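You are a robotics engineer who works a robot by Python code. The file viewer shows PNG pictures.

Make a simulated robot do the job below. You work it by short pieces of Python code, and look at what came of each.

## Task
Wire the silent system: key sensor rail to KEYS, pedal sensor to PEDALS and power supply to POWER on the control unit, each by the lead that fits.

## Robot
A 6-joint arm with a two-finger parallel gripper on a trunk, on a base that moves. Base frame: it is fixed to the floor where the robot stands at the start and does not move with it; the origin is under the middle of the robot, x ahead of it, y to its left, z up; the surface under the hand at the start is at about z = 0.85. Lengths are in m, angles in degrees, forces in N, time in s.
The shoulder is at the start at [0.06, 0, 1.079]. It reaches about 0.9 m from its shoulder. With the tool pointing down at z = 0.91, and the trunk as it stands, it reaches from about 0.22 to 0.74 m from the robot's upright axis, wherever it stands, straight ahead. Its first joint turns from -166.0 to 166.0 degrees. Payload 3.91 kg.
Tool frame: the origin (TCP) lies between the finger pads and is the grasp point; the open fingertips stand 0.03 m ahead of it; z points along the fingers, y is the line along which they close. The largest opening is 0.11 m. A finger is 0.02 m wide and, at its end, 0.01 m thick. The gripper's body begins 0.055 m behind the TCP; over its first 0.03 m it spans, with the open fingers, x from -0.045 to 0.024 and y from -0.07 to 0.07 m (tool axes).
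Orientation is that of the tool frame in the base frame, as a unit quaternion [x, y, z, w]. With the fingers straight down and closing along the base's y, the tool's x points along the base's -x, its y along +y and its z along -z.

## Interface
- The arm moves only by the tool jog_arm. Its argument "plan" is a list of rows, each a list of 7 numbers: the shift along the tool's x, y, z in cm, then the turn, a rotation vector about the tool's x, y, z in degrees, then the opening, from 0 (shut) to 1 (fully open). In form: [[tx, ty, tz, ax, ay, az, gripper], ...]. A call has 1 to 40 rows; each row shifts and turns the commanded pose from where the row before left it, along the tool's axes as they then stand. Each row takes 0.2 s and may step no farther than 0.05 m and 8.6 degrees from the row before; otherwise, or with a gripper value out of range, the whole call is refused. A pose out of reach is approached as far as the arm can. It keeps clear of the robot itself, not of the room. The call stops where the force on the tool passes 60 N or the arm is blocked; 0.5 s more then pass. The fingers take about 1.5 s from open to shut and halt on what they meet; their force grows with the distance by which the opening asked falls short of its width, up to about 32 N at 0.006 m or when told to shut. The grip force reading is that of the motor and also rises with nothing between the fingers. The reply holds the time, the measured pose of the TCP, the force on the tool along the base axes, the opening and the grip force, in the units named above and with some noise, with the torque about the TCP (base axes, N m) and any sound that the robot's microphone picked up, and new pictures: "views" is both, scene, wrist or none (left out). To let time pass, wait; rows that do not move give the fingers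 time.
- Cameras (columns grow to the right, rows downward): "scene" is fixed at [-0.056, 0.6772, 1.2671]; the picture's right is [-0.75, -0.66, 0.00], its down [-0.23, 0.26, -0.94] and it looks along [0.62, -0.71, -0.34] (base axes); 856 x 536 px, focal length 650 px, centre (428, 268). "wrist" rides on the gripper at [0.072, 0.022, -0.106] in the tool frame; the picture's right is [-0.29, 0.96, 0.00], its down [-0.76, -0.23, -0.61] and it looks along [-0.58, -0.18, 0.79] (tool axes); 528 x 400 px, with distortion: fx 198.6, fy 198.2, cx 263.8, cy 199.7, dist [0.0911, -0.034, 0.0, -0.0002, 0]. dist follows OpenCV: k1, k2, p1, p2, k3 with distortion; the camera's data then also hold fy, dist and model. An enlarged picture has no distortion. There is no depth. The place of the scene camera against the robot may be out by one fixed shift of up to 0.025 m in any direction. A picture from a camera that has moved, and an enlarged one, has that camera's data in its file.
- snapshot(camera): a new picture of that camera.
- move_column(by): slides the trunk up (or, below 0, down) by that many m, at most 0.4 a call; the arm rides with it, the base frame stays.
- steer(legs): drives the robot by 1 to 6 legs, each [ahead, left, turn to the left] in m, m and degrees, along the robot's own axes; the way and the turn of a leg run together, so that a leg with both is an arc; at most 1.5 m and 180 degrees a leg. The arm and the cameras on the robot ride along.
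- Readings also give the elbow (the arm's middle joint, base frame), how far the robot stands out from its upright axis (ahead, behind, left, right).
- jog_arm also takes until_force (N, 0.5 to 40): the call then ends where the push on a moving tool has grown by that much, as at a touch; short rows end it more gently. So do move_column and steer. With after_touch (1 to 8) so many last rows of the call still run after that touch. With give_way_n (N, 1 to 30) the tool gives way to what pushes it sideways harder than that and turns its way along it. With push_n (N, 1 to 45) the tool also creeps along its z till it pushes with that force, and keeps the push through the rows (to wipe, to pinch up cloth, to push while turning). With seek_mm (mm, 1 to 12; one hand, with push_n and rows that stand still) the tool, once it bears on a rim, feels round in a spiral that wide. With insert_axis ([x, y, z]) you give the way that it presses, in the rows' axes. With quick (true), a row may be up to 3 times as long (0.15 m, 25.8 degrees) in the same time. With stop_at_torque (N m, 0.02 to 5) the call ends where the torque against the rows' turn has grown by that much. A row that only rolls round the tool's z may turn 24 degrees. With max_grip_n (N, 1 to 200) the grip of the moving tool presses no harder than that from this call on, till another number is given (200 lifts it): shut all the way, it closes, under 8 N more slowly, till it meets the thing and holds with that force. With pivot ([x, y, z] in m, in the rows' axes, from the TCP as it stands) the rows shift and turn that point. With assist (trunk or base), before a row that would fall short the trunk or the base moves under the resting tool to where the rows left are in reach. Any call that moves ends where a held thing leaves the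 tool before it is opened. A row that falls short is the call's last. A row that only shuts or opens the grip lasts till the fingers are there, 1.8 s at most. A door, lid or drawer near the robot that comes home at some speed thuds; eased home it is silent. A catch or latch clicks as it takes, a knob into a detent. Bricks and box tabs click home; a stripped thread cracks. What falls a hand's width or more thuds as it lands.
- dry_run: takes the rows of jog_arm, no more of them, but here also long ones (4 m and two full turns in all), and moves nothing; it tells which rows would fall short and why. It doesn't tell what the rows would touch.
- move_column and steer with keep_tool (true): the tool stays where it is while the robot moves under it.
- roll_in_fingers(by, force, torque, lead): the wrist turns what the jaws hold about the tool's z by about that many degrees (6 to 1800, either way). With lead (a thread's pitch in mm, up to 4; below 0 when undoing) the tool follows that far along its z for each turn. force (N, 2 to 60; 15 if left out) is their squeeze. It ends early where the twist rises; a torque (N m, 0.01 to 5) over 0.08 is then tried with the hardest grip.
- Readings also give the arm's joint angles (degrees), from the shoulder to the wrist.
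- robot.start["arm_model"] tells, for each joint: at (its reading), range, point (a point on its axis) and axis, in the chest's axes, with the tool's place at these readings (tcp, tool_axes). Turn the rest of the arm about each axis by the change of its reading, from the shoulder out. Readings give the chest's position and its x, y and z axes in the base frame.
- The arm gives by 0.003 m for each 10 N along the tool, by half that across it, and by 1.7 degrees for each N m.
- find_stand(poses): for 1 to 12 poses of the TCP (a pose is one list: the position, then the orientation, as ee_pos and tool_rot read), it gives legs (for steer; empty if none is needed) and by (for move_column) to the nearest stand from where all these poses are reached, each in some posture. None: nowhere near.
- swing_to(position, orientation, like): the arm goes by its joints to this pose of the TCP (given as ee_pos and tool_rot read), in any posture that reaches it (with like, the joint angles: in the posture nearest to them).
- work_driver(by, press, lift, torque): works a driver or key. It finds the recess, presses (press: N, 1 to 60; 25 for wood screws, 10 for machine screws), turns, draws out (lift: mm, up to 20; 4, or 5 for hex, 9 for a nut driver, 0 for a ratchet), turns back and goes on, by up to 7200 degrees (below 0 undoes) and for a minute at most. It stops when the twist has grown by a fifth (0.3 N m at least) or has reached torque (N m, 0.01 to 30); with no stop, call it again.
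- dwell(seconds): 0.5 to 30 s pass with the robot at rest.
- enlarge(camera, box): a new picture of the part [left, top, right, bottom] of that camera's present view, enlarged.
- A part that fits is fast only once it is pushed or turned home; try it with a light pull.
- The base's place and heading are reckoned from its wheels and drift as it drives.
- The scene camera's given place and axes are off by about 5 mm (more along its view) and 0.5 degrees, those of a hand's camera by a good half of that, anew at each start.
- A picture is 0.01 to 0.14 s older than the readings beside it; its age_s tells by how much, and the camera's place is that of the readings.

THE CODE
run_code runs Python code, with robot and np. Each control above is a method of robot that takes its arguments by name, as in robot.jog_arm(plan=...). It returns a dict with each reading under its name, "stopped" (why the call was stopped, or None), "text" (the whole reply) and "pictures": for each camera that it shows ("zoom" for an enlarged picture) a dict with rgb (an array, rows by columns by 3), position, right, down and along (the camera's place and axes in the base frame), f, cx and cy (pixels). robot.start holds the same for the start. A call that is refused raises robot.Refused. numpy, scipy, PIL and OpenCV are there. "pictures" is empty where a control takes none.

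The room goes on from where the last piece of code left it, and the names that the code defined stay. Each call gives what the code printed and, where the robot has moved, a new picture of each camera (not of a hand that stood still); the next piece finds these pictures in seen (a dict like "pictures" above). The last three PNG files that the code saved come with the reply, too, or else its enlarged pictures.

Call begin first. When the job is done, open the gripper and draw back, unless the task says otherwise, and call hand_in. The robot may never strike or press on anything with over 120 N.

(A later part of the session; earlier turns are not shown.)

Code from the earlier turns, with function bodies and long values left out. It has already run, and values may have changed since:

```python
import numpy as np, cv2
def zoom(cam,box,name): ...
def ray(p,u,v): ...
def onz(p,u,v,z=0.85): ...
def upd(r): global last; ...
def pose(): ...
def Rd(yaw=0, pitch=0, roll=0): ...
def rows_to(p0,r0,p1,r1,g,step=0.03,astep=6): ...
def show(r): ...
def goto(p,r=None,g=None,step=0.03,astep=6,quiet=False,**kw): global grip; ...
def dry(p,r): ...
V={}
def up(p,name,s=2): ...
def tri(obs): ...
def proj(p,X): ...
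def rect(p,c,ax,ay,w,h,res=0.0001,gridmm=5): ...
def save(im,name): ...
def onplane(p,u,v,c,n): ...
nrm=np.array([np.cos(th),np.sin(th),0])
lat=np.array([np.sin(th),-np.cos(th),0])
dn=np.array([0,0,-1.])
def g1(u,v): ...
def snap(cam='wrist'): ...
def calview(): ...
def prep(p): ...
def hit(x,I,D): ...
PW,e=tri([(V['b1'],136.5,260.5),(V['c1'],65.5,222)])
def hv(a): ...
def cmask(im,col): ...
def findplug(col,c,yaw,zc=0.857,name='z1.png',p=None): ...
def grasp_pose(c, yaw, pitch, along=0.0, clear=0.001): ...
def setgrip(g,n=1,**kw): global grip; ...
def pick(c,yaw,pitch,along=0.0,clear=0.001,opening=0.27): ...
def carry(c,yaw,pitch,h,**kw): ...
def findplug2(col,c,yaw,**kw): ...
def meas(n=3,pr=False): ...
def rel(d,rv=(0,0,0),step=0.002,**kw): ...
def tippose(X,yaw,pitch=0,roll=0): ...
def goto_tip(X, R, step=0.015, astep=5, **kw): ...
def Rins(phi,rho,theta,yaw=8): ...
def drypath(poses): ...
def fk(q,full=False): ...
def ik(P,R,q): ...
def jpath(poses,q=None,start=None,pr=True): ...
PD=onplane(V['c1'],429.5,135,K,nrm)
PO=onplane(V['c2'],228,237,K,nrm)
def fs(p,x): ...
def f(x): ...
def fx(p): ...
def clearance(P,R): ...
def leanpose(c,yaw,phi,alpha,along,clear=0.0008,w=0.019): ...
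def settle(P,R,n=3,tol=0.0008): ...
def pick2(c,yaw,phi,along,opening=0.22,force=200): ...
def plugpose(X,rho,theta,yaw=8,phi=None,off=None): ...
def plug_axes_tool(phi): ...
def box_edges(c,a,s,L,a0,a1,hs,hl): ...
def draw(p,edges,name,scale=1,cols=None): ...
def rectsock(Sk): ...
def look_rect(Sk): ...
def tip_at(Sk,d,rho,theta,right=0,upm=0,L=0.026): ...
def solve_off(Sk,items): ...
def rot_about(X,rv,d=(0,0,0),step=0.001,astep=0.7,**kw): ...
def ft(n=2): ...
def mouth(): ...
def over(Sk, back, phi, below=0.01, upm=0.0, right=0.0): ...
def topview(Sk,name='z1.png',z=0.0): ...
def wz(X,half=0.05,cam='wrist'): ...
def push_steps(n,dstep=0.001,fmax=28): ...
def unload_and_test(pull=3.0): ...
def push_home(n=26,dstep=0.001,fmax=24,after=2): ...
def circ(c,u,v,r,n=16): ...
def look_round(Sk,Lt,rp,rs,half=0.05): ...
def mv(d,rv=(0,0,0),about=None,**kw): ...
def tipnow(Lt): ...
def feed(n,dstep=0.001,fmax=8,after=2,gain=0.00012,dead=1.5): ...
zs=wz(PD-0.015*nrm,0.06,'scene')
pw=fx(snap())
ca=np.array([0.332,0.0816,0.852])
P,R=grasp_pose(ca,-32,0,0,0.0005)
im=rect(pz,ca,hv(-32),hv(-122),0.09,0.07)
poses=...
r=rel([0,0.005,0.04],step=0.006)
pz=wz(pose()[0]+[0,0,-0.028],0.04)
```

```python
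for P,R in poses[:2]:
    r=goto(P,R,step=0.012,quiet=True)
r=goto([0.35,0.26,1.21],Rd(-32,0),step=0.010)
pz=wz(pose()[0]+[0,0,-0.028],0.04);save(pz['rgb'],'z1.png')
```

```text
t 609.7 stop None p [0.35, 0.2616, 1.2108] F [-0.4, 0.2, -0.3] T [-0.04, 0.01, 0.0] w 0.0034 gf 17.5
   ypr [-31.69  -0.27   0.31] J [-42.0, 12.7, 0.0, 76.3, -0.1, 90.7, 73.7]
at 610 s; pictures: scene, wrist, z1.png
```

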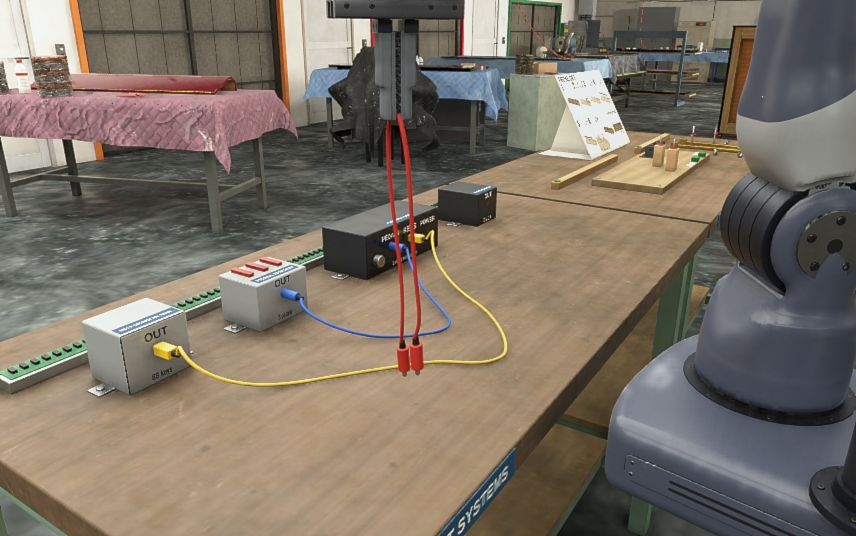

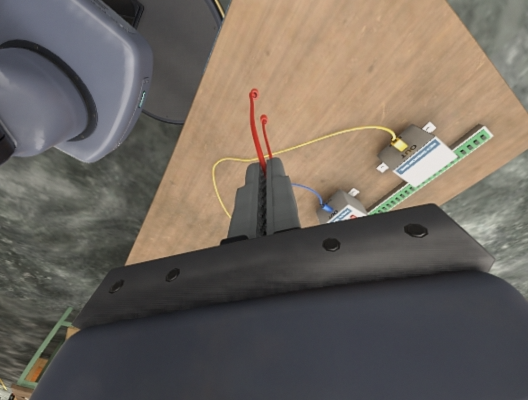

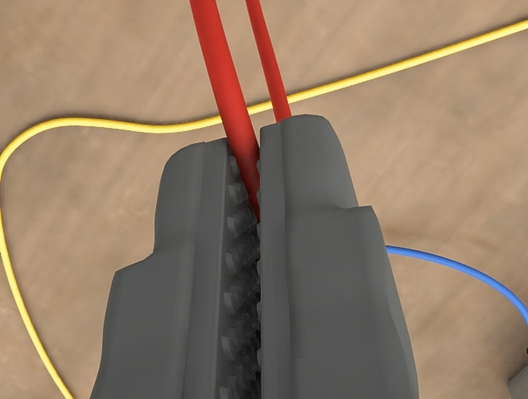

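```python
sw=fx(seen['wrist']);sc=fx(seen['scene'])
t1,e1=tri([(sc,404,376),(sw,264,118)]);t2,e2=tri([(sc,418,375),(sw,254,93)]);print(t1,e1,t2,e2)
drop=pose()[0][2]-min(t1[2],t2[2]);print(drop)
zc=max(1.21,0.85+drop+0.04)
r=goto([0.38,0.1,zc],Rd(-38,0),step=0.012,quiet=True)
r=goto([0.44,-0.15,zc],Rd(-50,0),step=0.012,quiet=True)
r=goto([0.54,-0.27,zc],Rd(-50,0),step=0.010)
r=upd(robot.dwell(seconds=2))
```

```text
[0.3734 0.2302 0.8945] [0.28, 0.28] [0.3291 0.2554 0.9232] [0.23, 0.23]
0.3163052690489596
t 623.5 stop None p [0.5382, -0.2685, 1.2112] F [0.7, 0.0, 0.2] T [0.01, -0.01, -0.04] w 0.0033 gf 17.5
   ypr [-50.21   0.2    0.16] J [29.5, 40.6, 0.0, 37.2, 0.2, 102.3, 20.8]
at 626 s; pictures: scene, wrist
```

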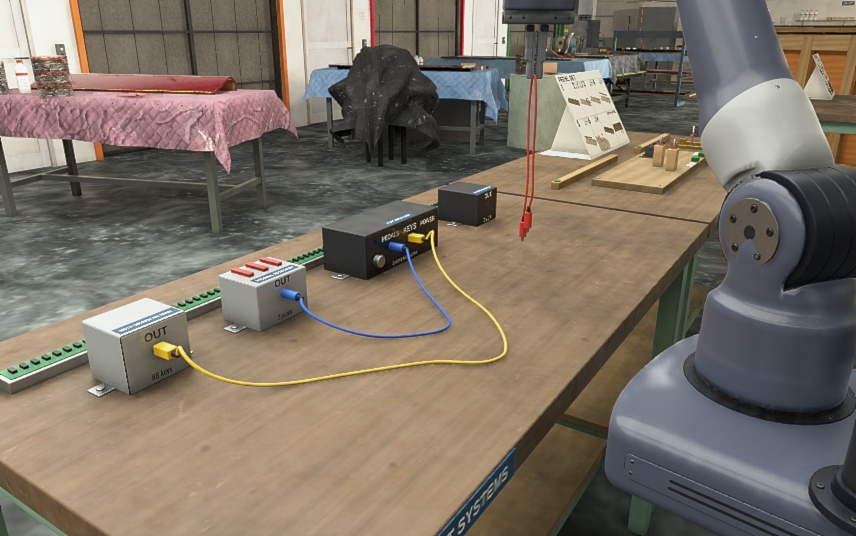

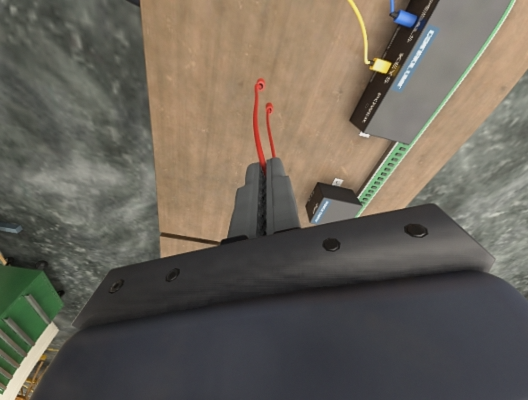

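```python
s0=np.array([0.572,-0.255,0]);dv=hv(228)
poses=[(s0+dv*d+[0,0,z],Rd(-44,0)) for d,z in [(0,1.175),(0.04,1.15),(0.10,1.105),(0.17,1.03),(0.225,0.95),(0.25,0.895)]]
jpath(poses)
for P,R in poses:
    r=goto(P,R,step=0.007,quiet=True)
show(r)
```

```text
[27. 45.  0. 37.  0. 99. 17.] err 0.000 maxstep 2.0 max|j5,j6,j7| [  0. 102.  21.] min|j6| 99.0
[30. 43.  0. 44.  0. 93. 14.] err 0.000 maxstep 4.0 max|j5,j6,j7| [ 0. 99. 17.] min|j6| 93.0
[37. 42.  0. 53.  0. 85.  7.] err 0.000 maxstep 5.0 max|j5,j6,j7| [ 0. 93. 14.] min|j6| 85.0
[44. 45.  0. 61.  0. 74.  0.] err 0.000 maxstep 4.0 max|j5,j6,j7| [ 0. 85.  7.] min|j6| 74.0
[50. 52.  0. 64.  0. 64. -6.] err 0.000 maxstep 3.0 max|j5,j6,j7| [ 0. 74.  6.] min|j6| 64.0
[52. 57.  0. 65. -0. 58. -8.] err 0.000 maxstep 3.0 max|j5,j6,j7| [ 0. 64.  8.] min|j6| 58.0
t 640.7 stop None p [0.4041, -0.4415, 0.895] F [-0.1, -0.2, -0.3] T [-0.01, 0.0, 0.03] w 0.0033 gf 17.1
   ypr [-44.16   0.02   0.36] J [52.2, 57.0, 0.0, 64.5, 0.4, 58.5, -8.3]
at 641 s; pictures: scene, wrist
```

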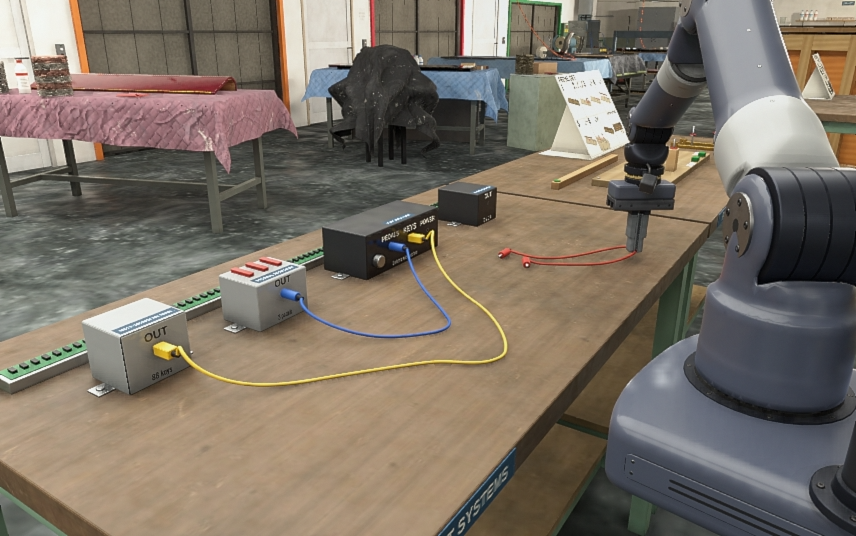

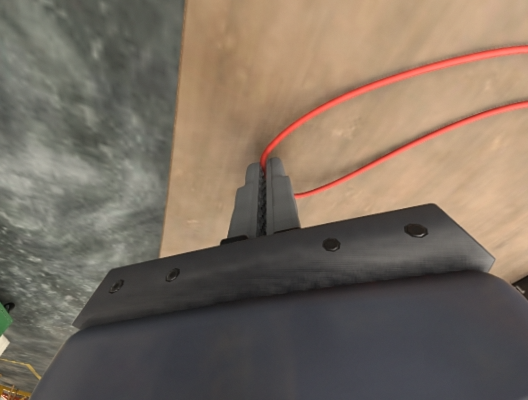

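```python
r=rel([0,0,-0.012],step=0.003,until_force=2)
r=setgrip(0.18,3,max_grip_n=200)
r=rel([0,0,0.09],step=0.015)
r=goto([0.55,-0.30,0.99],Rd(40,10),g=0.8)
upd(robot.dwell(seconds=0.5))
pw=fx(snap())
save(rect(pw,[0.58,-0.30,0.857],[0,-1,0],[-1,0,0],0.24,0.24,res=0.0003,gridmm=10),'z1.png')
z=wz([0.58,-0.29,0.857],0.09,'scene');save(z['rgb'],'z2.png')
```

```text
t 648.3 stop None p [0.5511, -0.3024, 0.9902] F [-0.1, 0.3, -0.1] T [-0.03, -0.03, -0.02] w 0.0885 gf 0.1
   ypr [39.9  -9.99  0.28] J [35.2, 50.2, 0.0, 59.7, 10.6, 67.9, -78.8]
at 649 s; pictures: scene, wrist, z1.png, z2.png
```

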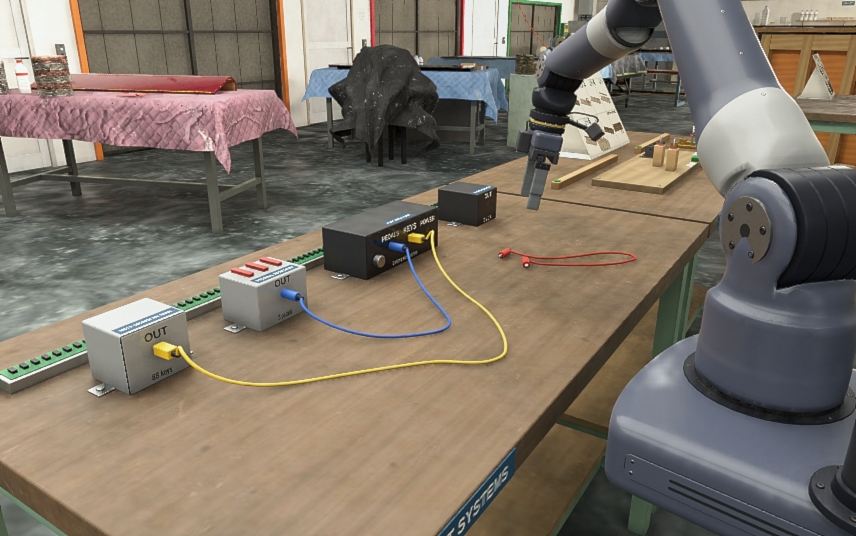

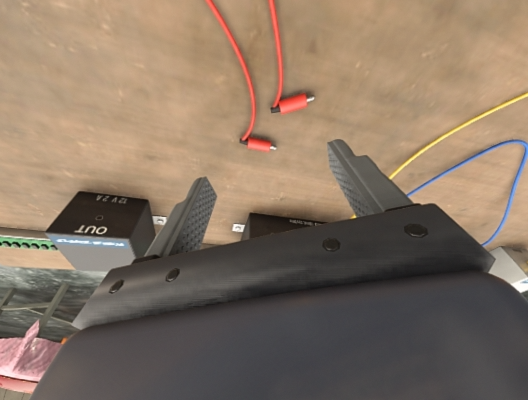

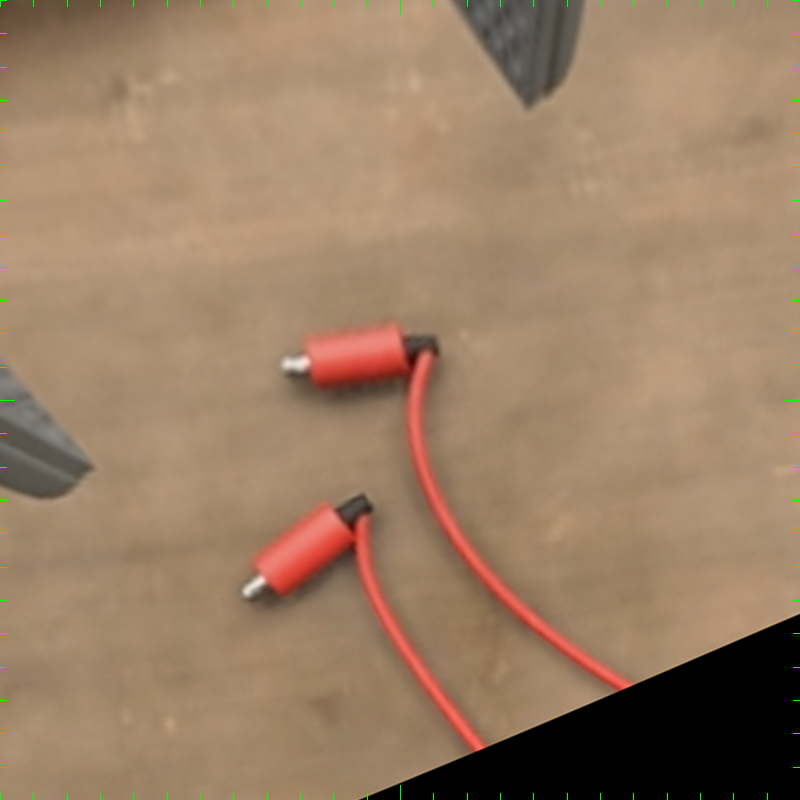

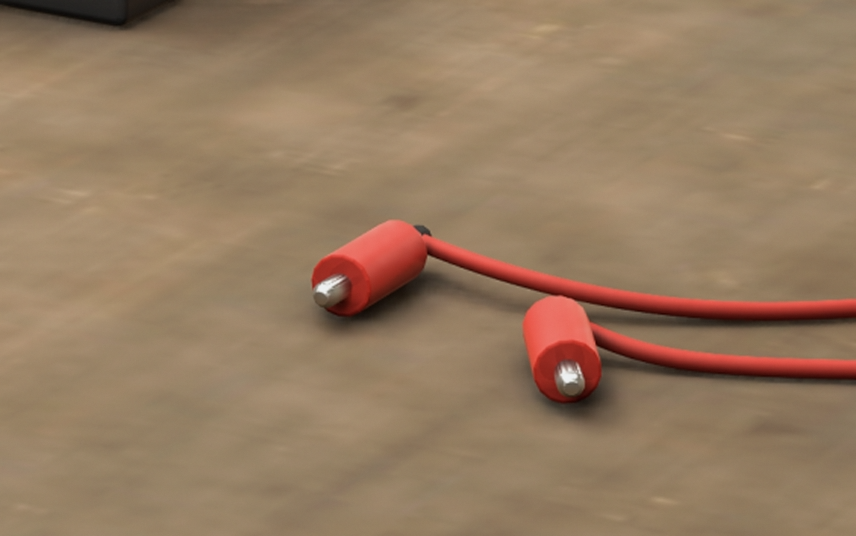

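```python
P,R=over(PO,0.014,22)
P2,R2=over(PW,0.014,22)
print(robot.find_stand(poses=[[*map(float,P),*map(float,R.as_quat())],[*map(float,P2),*map(float,R2.as_quat())]])['text'])
r=goto([0.42,-0.36,1.08],Rd(-20,0),quiet=True)
r=goto([0.28,-0.42,1.15],Rd(-90,-10),g=1.0)
upd(robot.dwell(seconds=0.5))
pw=fx(snap())
save(rect(pw,[0.1,-0.45,0.0],[0,-1,0],[-1,0,0],1.6,1.6,res=0.002,gridmm=100),'z1.png')
```

```text
legs: [[0.075, -0.3, 0.0]]
by: 0.0
t 655.1 stop None p [0.2828, -0.4185, 1.1486] F [-0.5, 0.1, 0.8] T [-0.02, 0.02, 0.02] w 0.1101 gf 0.0
   ypr [-90.15  10.23   0.15] J [64.0, 32.8, 0.0, 60.9, 4.5, 95.4, 26.4]
at 656 s; pictures: scene, wrist, z1.png
```

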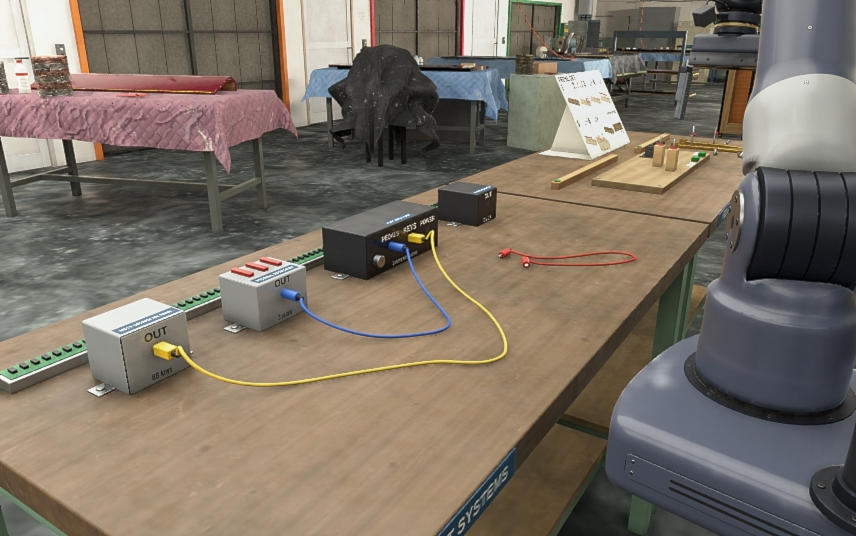

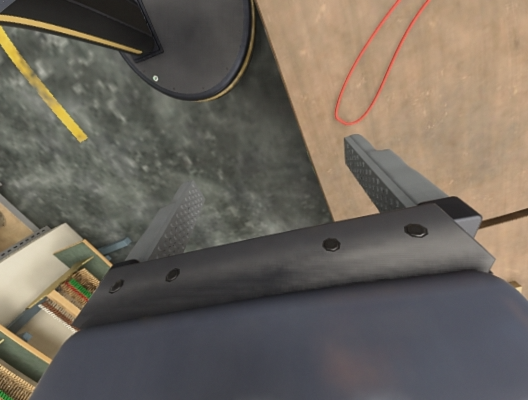

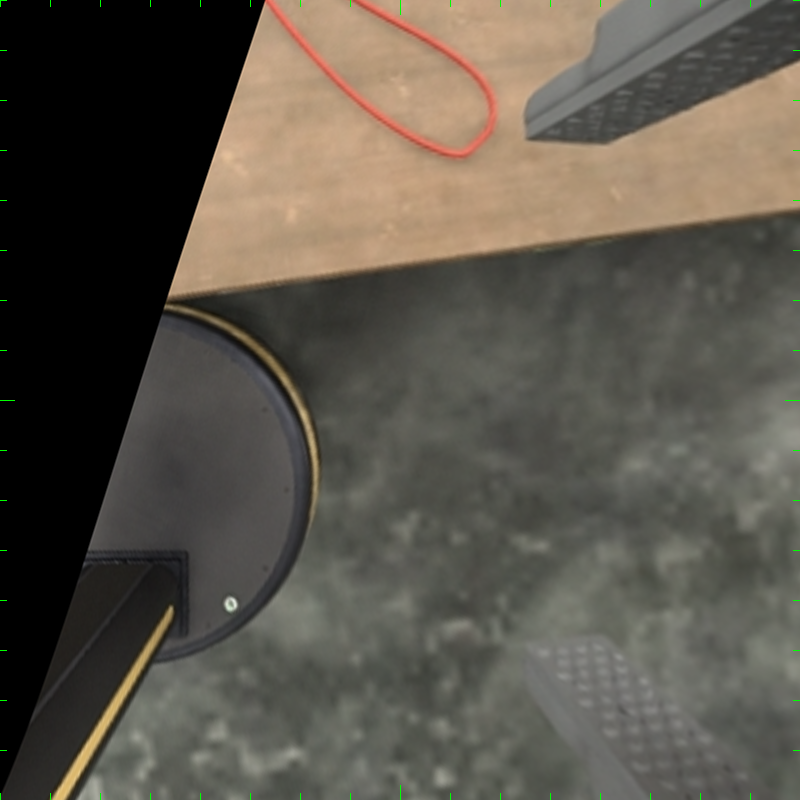

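```python
r=goto([0.45,-0.15,1.10],Rd(8,10),quiet=True)
r=upd(robot.steer(legs=[[0.025,-0.24,0]]));print(r['text'])
print({k:v for k,v in r['pictures']['scene'].items() if k!='rgb'})
```

```text
time_s: 662.0
ee_pos: [0.4761, -0.3853, 1.0994]
tool_rot: [-0.072, 0.994, 0.002, 0.087]
wrist_force: [-0.4, -0.3, 0.3]
wrist_torque: [-0.03, 0.0, 0.01]
grip_width: 0.1101
grasp_force: 0.1
joint angles: [23.4, 16.7, 0.0, 91.9, 5.6, 62.8, -33.5]
elbow: [0.1589, -0.2698, 1.4364]
trunk travel left (down, up): [-0.519, 0.071]
robot x, y, heading: [0.0263, -0.2361, 0.4]
stands out: [0.485, 0.296, 0.296, 0.296]
chest position: [0.028, -0.2392, 1.0794]
chest axes: [[1.0, 0.0052, -0.0003], [-0.0052, 1.0, -0.0006], [0.0003, 0.0006, 1.0]]
{'position': array([-0.0559,  0.6772,  1.2671]), 'right': array([-0.753 , -0.6581,  0.    ]), 'down': array([-0.2253,  0.2578, -0.9396]), 'along': array([ 0.6183, -0.7075, -0.3423]), 'f': 649.5, 'cx': 428.0, 'cy': 268.0, 'age_s': 0.11}
at 662 s; pictures: scene, wrist
```

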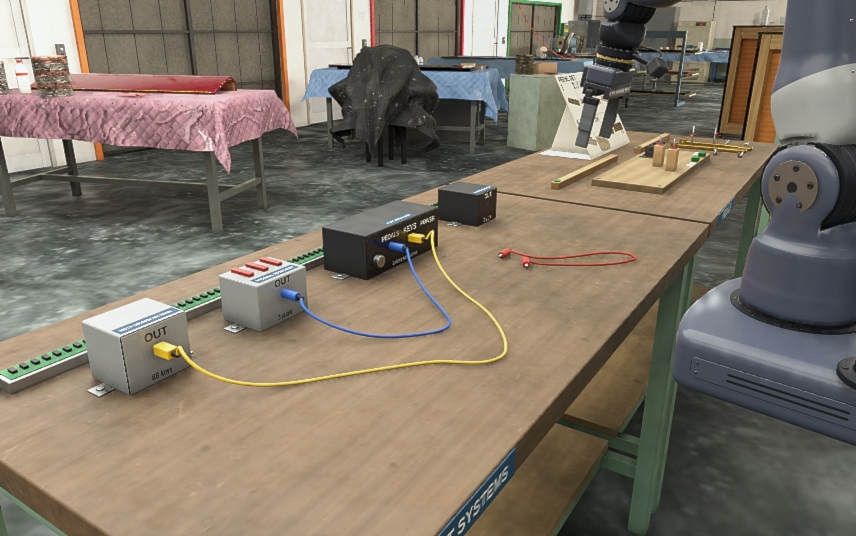

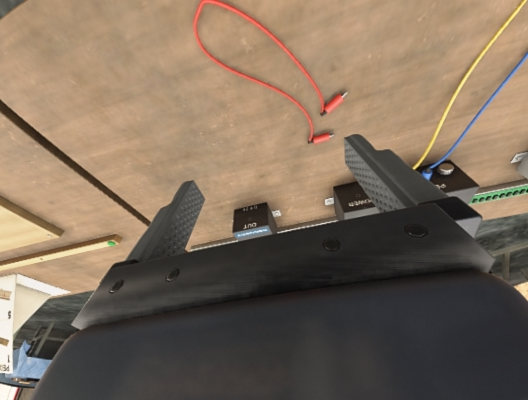

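```python
chest=np.array([0.027,-0.238,1.0795])
REG=[]
for X,nm in [(PO,'z1.png'),(PW,'z2.png')]:
    ims=[]
    for dx,dz,dy in [(0.085,0.05,0.0),(0.075,0.085,0.02)]:
        r=goto(X-nrm*dx+lat*dy+[0,0,dz],Rd(8,22),g=0.6,quiet=True,step=0.02)
        upd(robot.dwell(seconds=0.6))
        z=wz(X,0.035);REG.append(z)
        im=rect(z,X,lat,dn,0.05,0.04);cv2.line(im,(0,200),(500,200),(0,255,0),1);cv2.line(im,(250,0),(250,400),(0,255,0),1);ims.append(im)
    save(np.hstack(ims),nm)
```

```text
at 673 s; pictures: scene, wrist, z1.png, z2.png
```

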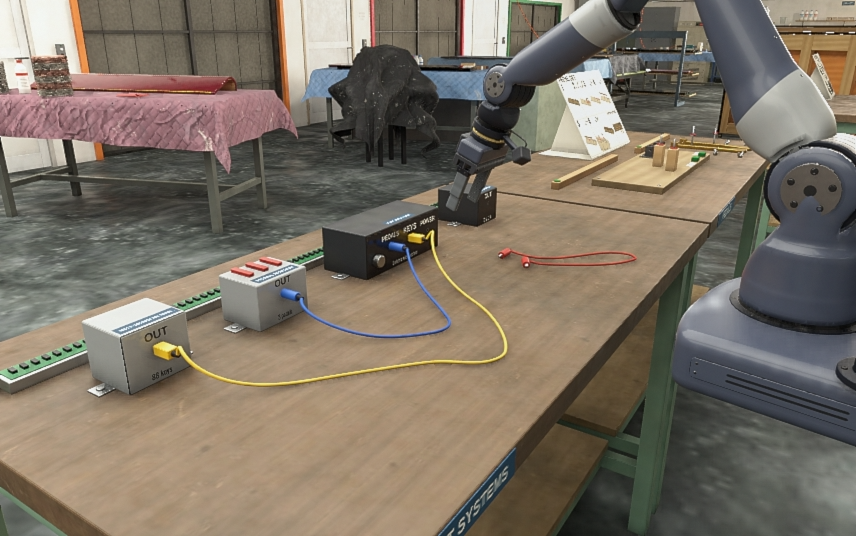

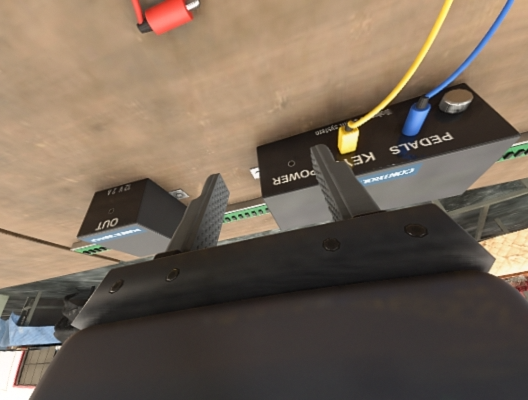

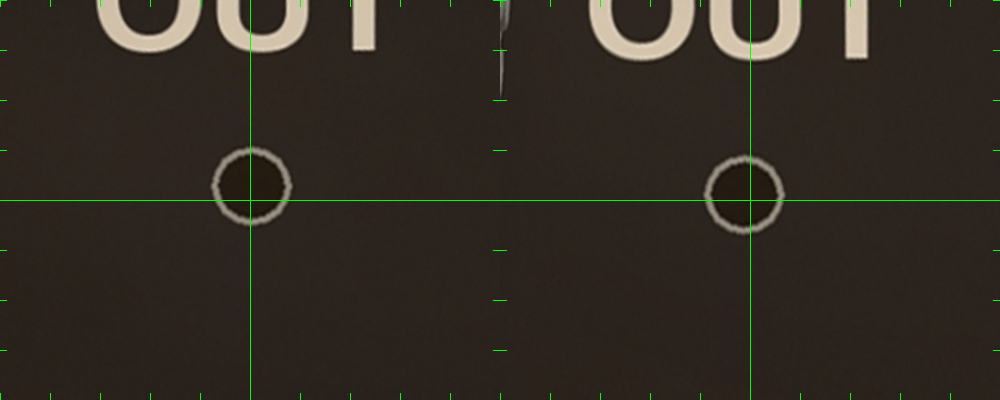

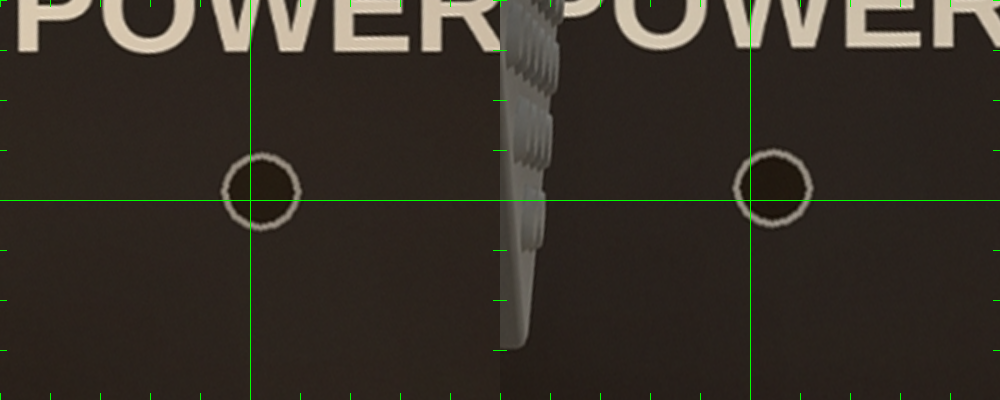

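```python
PO[2]=0.8949
c0=np.array([0.593,-0.287,0.857])
poses=[(np.array([0.60,-0.28,1.0]),Rd(50,10)),(grasp_pose(c0,98,15)[0]+[0,0,0.04],Rd(98,15)),leanpose(c0,98,25,0,-0.007)[:2]]
jpath(poses)
r=goto(*poses[0],quiet=True)
r=goto(*poses[1],g=0.3,step=0.02)
cr1,yr1,p=findplug2('red',c0,98)
```

```text
[  8.  40.   0.  77.  10.  58. -63.] err 0.000 maxstep 8.0 max|j5,j6,j7| [11. 58. 63.] min|j6| 37.0
[  12.   51.    0.   73.   16.   62. -118.] err 0.000 maxstep 7.0 max|j5,j6,j7| [ 16.  62. 118.] min|j6| 58.0
[  16.   58.    0.   70.   25.   65. -127.] err 0.000 maxstep 5.0 max|j5,j6,j7| [ 25.  65. 127.] min|j6| 62.0
t 677.5 stop None p [0.5929, -0.2957, 0.9222] F [-0.2, -0.5, 0.2] T [-0.01, -0.03, 0.0] w 0.0333 gf 0.1
   ypr [ 97.84 -15.32   0.09] J [12.4, 50.5, 0.0, 73.5, 16.3, 62.3, -118.3]
red centre [ 0.5944 -0.2881  0.857 ] yaw 98.9 size mm 31.9 13.8
at 678 s; pictures: scene, wrist, z1.png
```

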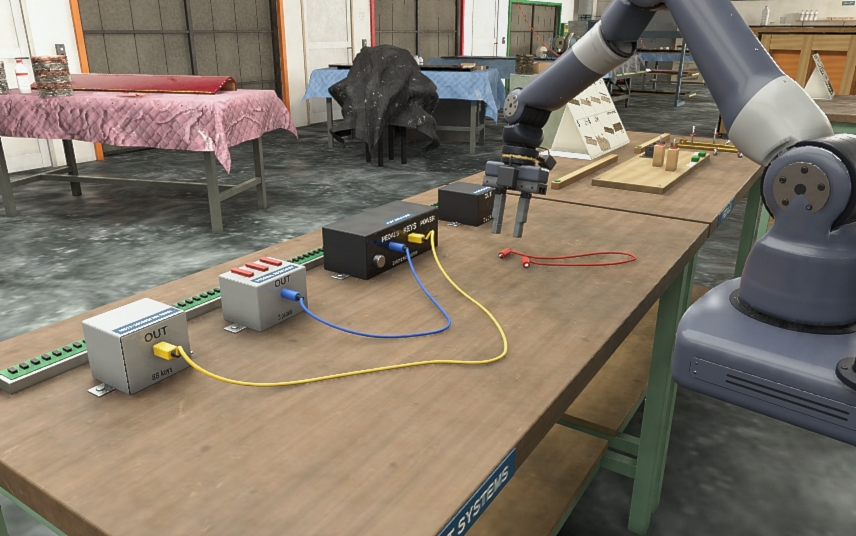

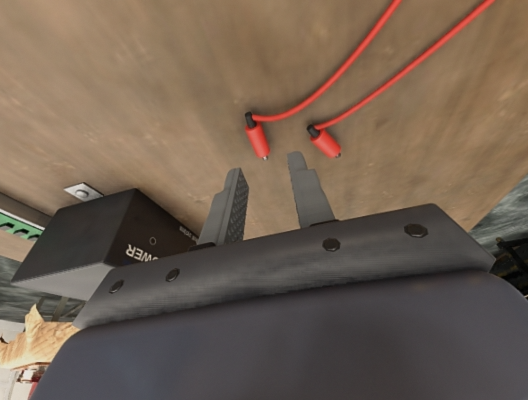

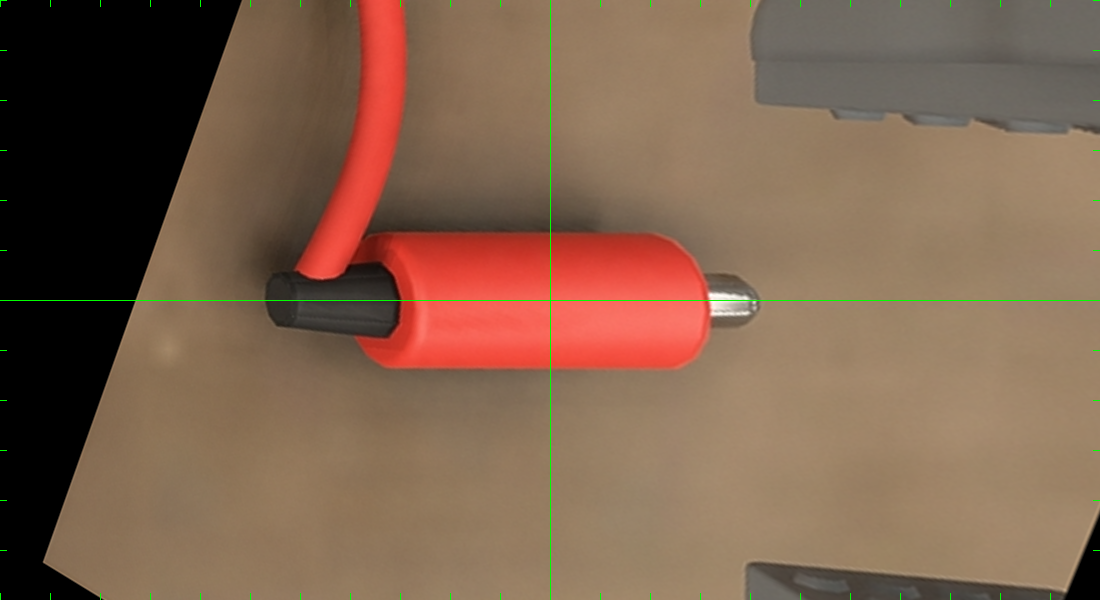

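```python
cr1=cr1-0.0024*hv(yr1)
PHI=22;LR=0.0235
ct=pick2(cr1,yr1,PHI,-0.008,opening=0.2)
z=wz(cr1,0.035);save(z['rgb'],'z1.png')
r=rel([0,0,0.04],step=0.008);show(r)
path=[plugpose([0.63,-0.35,0.92],0,0,55),plugpose([0.68,-0.445,0.91],0,0,8),tip_at(PO,-0.016,0,0,right=-0.009,L=LR)]
jpath(path)
```

```text
body to face 0.0826 to bench 0.0733; cam to face 0.1383 to bench 0.0782; 
settle 0 err mm [-0.3  0.3 -0.3] deg [ 0.18 -0.03  0.2 ]
settle 2 err mm [-1.  -0.2 -0. ] deg [ 0.18 -0.03  0.2 ]
t 686.4 stop stopped in row 9: the force on the tool changed by as much as was asked; the commanded pose now lies on the row's line, as far along as the tool got p [0.5966, -0.2997, 0.881] F [0.7, -0.5, 0.4] T [-0.01, 0.02, 0.04] w 0.0223 gf 0.1
   ypr [ 98.66 -21.83   0.06] J [14.9, 57.2, 0.0, 70.5, 22.4, 63.3, -125.4]
t 688.1 stop None p [0.5964, -0.2993, 0.8819] F [0.5, 0.1, 0.1] T [0.01, 0.0, -0.04] w 0.0122 gf 32.1
   ypr [ 99.14 -21.67   0.15] J [14.9, 57.3, 0.0, 70.0, 22.2, 63.8, -125.6]
target [ 0.5963 -0.3004  0.8821]
centre in tool [0.0009 0.0001 0.0264]
t 689.7 stop None p [0.5974, -0.2997, 0.9226] F [0.5, -0.3, 0.6] T [0.01, 0.02, 0.01] w 0.0122 gf 32.3
   ypr [ 99.14 -21.67   0.15] J [14.8, 53.1, 0.0, 69.7, 21.4, 67.9, -123.7]
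[ 20.  50.   0.  72.  26.  55. -90.] err 0.000 maxstep 5.0 max|j5,j6,j7| [ 26.  68. 124.] min|j6| 55.0
[ 23.  54.   0.  66.  17.  42. -42.] err 0.000 maxstep 6.0 max|j5,j6,j7| [26. 55. 90.] min|j6| 42.0
[ 23.  61.   0.  55.  15.  46. -40.] err 0.000 maxstep 5.0 max|j5,j6,j7| [17. 46. 42.] min|j6| 42.0
at 690 s; pictures: scene, wrist, z1.png
```

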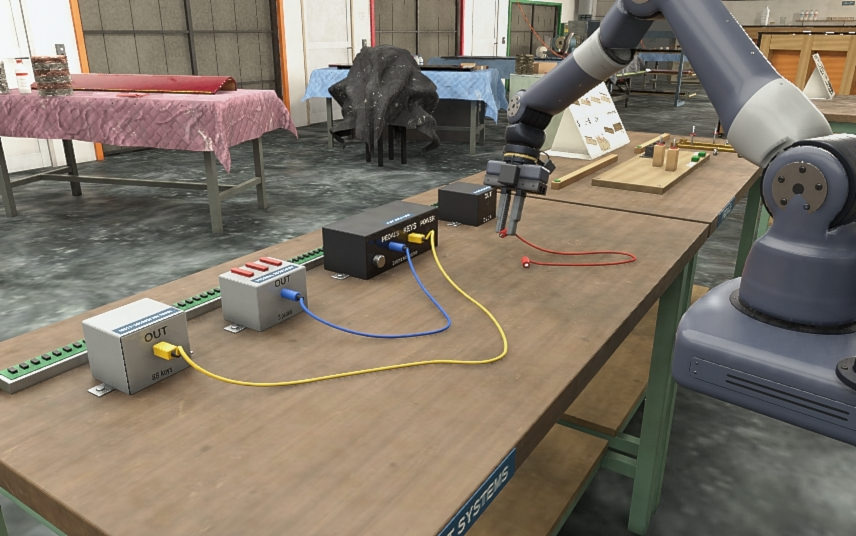

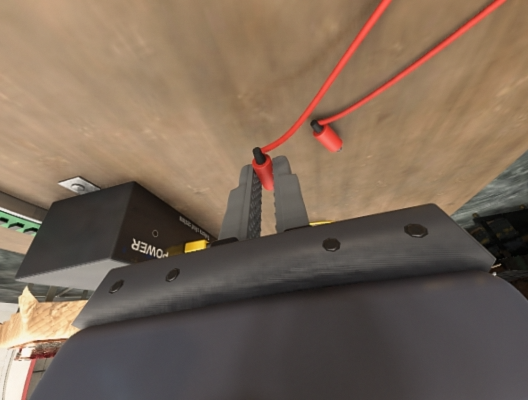

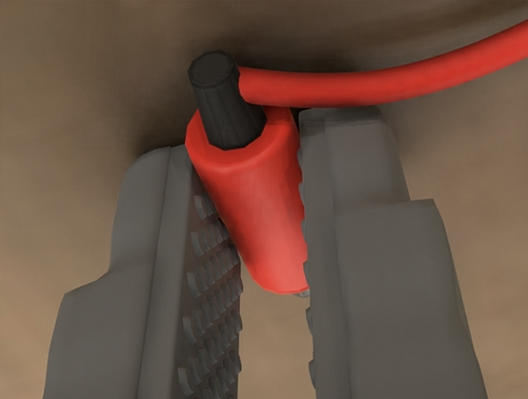

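```python
for P,R in path[:2]:
    r=goto(P,R,step=0.012,astep=4,quiet=True)
r=goto(*path[2],step=0.005,until_force=3)
zs,zw,cur=look_round(PO,LR,0.00275,0.0033)
```

```text
t 697.6 stop None p [0.7089, -0.453, 0.9191] F [-0.6, 0.0, -0.3] T [0.02, 0.0, 0.0] w 0.0122 gf 31.9
   ypr [  7.84 -22.3   -0.03] J [22.7, 60.3, 0.0, 56.1, 15.8, 45.2, -39.7]
tip rel socket mm in/right/up [-15.8  -9.8  -0.5] axis in/right/up [1.     0.003  0.0053]
scene px: socket [365.7 256.1] tip [411.1 279.1]  wrist px(2x): socket [547.3 539.3] back centre [473.5  99.2] boot end [424.1  -9.6]
at 698 s; pictures: scene, wrist, z1.png, z2.png, z3.png
```

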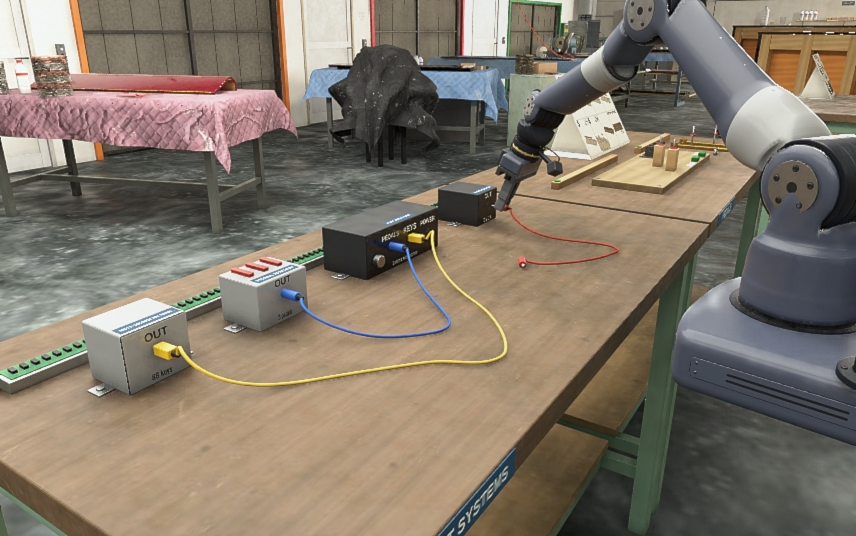

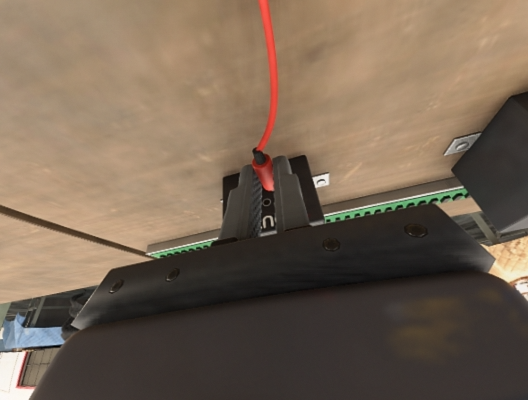

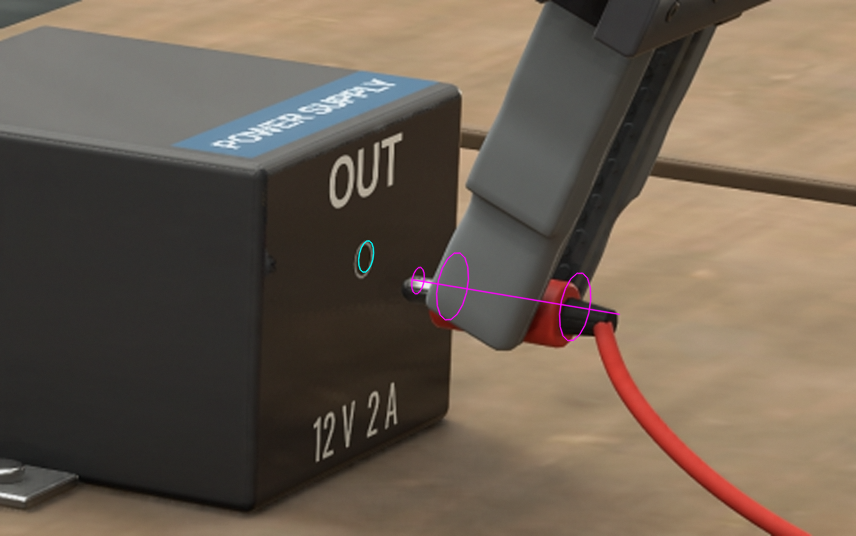

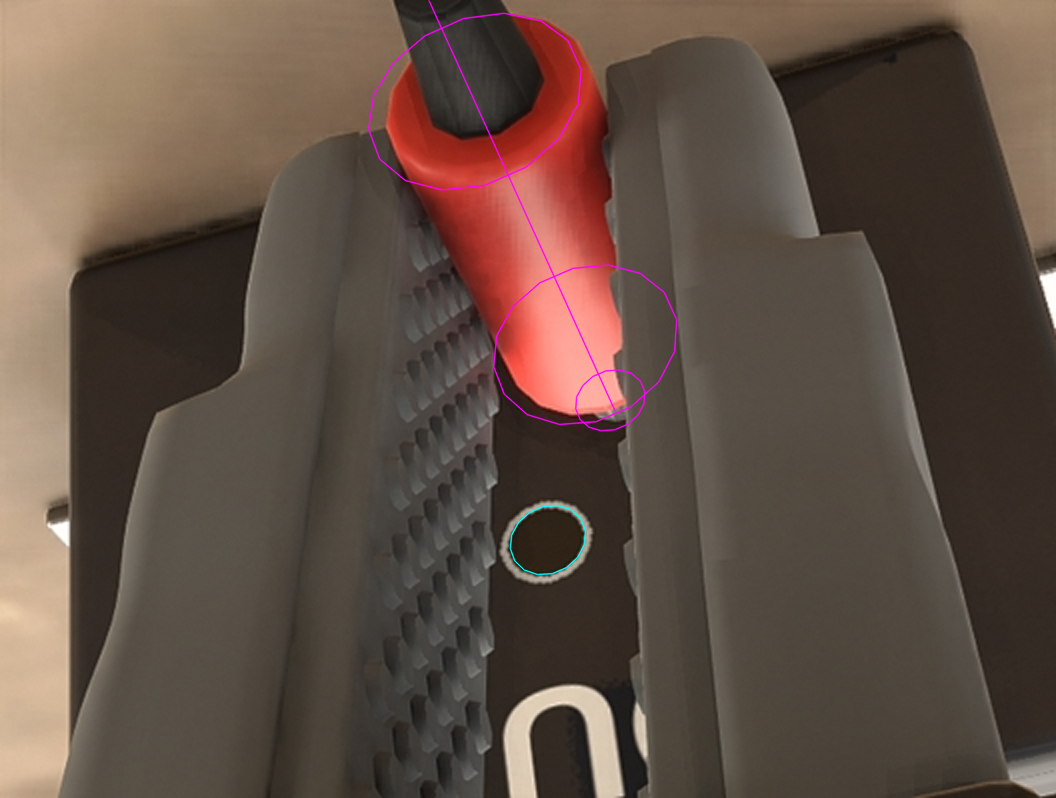

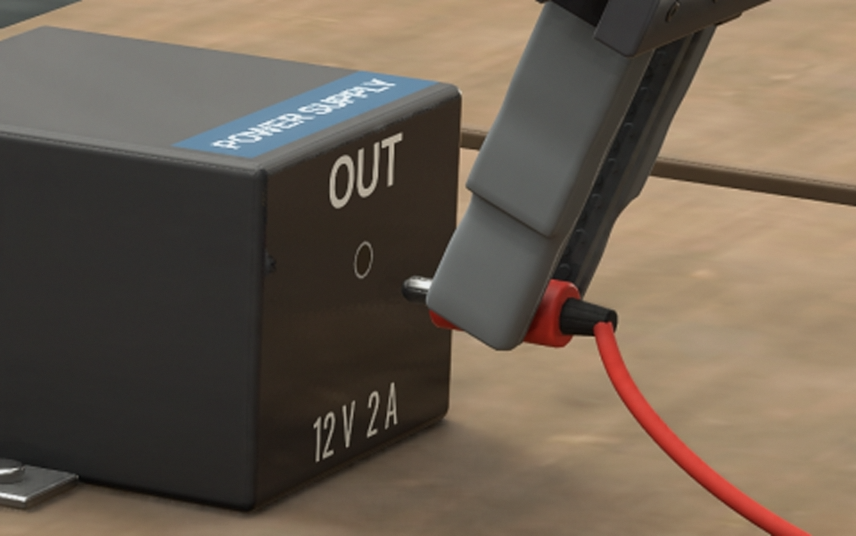

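```python
e=solve_off(PO,[(zs,(4.8,-5.6),1),(zw,(-4,4.5),2)])
cur=cur-e;print('tip now',cur)
r=mv(np.array([-2.5,0,0])-cur,rv=lat*0.2+np.array([0,0,0.4]),about=tipnow(LR),until_force=2.5);show(r)
zs,zw,cur=look_round(PO,LR,0.00275,0.0033,half=0.035)
```

```text
socket offset mm in/right/up [-1.08  0.15  1.17] res [0.07 0.15 0.04 0.16]
tip now [-14.7592  -9.9753  -1.6454]
t 701.3 stop None p [0.7247, -0.4617, 0.9227] F [0.0, -0.6, -0.3] T [0.0, 0.0, 0.0] w 0.0122 gf 32.3
   ypr [  8.39 -22.2    0.11] J [23.0, 62.6, 0.0, 50.9, 15.3, 48.2, -39.6]
tip rel socket mm in/right/up [-1.4  0.4  3. ] axis in/right/up [ 1.     -0.0075  0.0035]
scene px: socket [377.3 272. ] tip [384.7 259. ]  wrist px(2x): socket [553.8 449.5] back centre [412.5 168.9] boot end [364.4  62.8]
at 702 s; pictures: scene, wrist, z1.png, z2.png, z3.png
```

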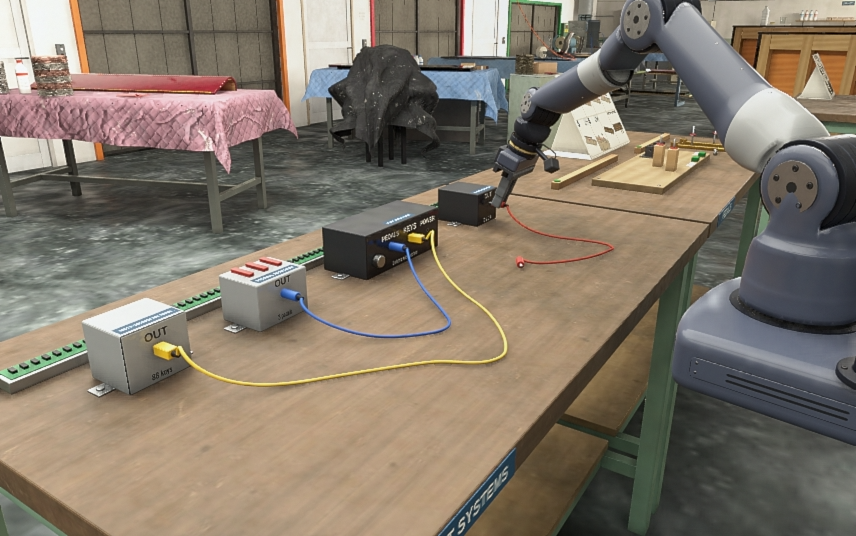

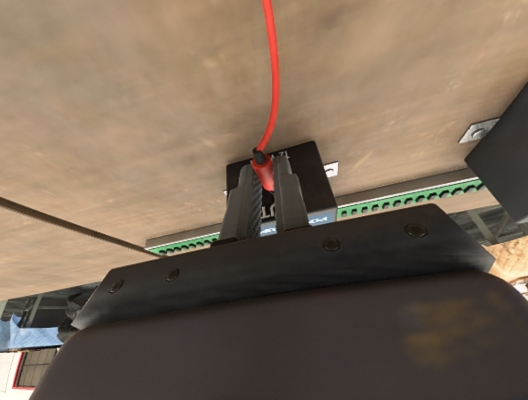

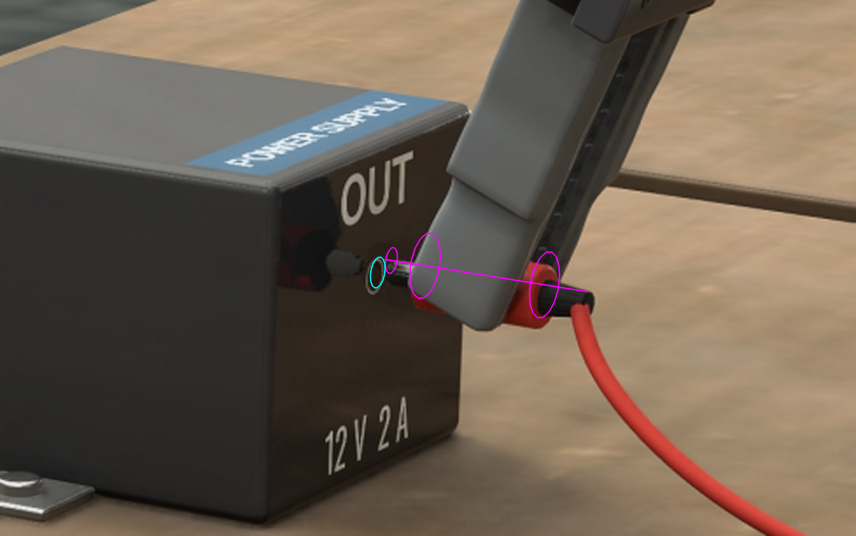

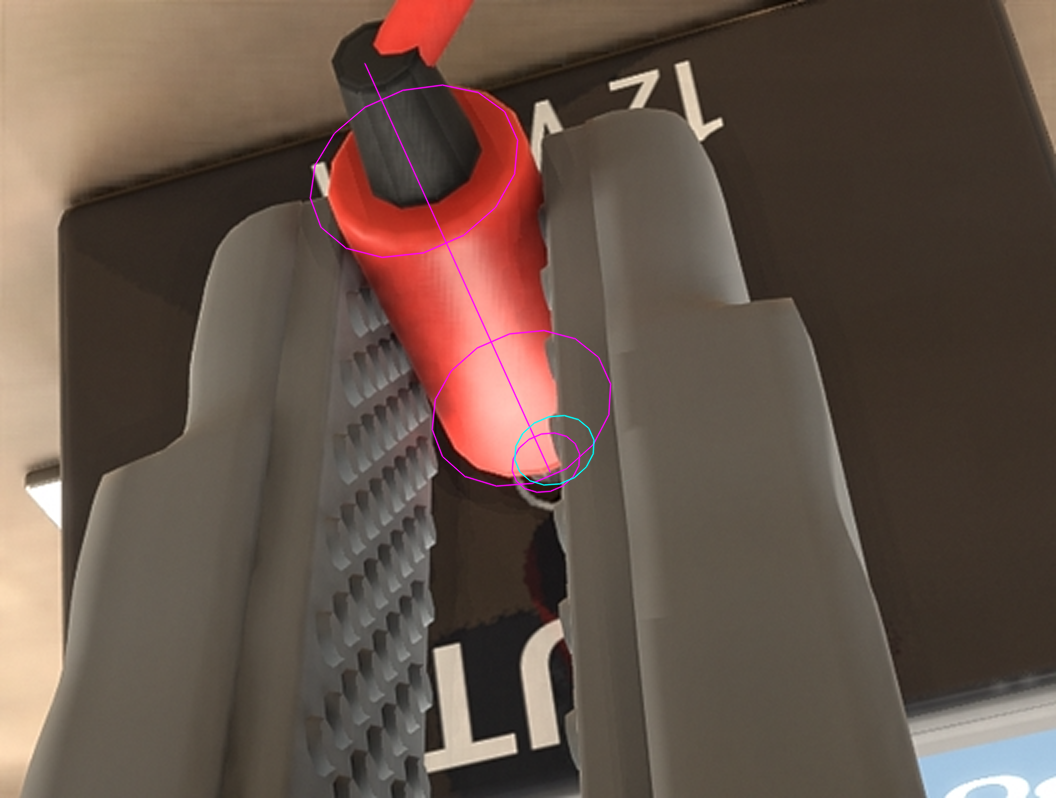

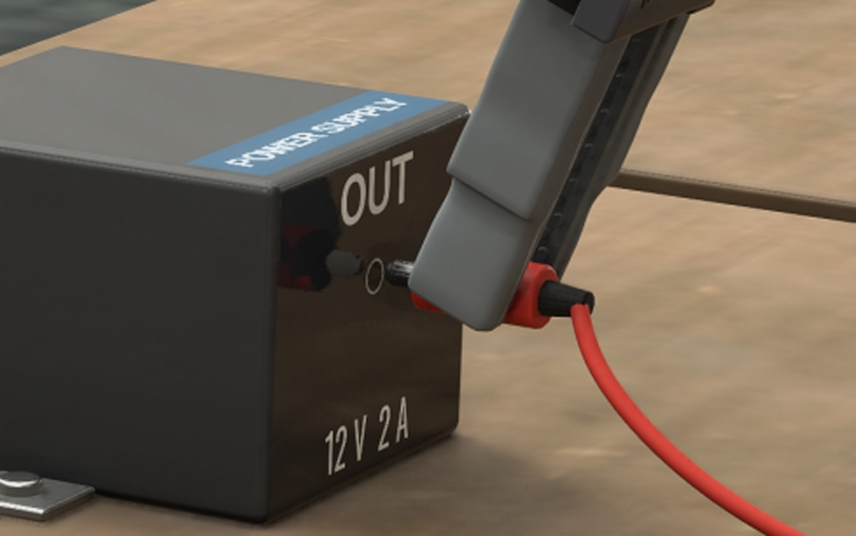

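```python
r=mv([0,0,-1.7])
zs=wz(PO-0.01*nrm,0.035,'scene');save(zs['rgb'],'z1.png')
k=feed(7,fmax=6)
zs=wz(PO-0.01*nrm,0.035,'scene');save(zs['rgb'],'z2.png')
```

```text
0 F -0.1 0.4 -0.6 [0.0, -0.01, -0.01] in -32.0  
1 F -1.9 2.5 1.8 [-0.23, -0.04, -0.17] in -31.7  
2 F -0.6 -1.1 -0.1 [-0.01, 0.05, 0.06] in -31.0  
3 F -2.2 -0.5 -2.9 [0.01, 0.13, 0.04] in -30.5  
4 F -2.9 -2.1 -0.7 [0.03, 0.08, 0.06] in -29.7  
5 F -3.5 -1.4 0.4 [0.02, 0.06, 0.07] in -29.3  
6 F -4.6 -1.7 -0.9 [0.0, 0.12, 0.01] in -29.5
at 707 s; pictures: scene, wrist, z1.png, z2.png
```

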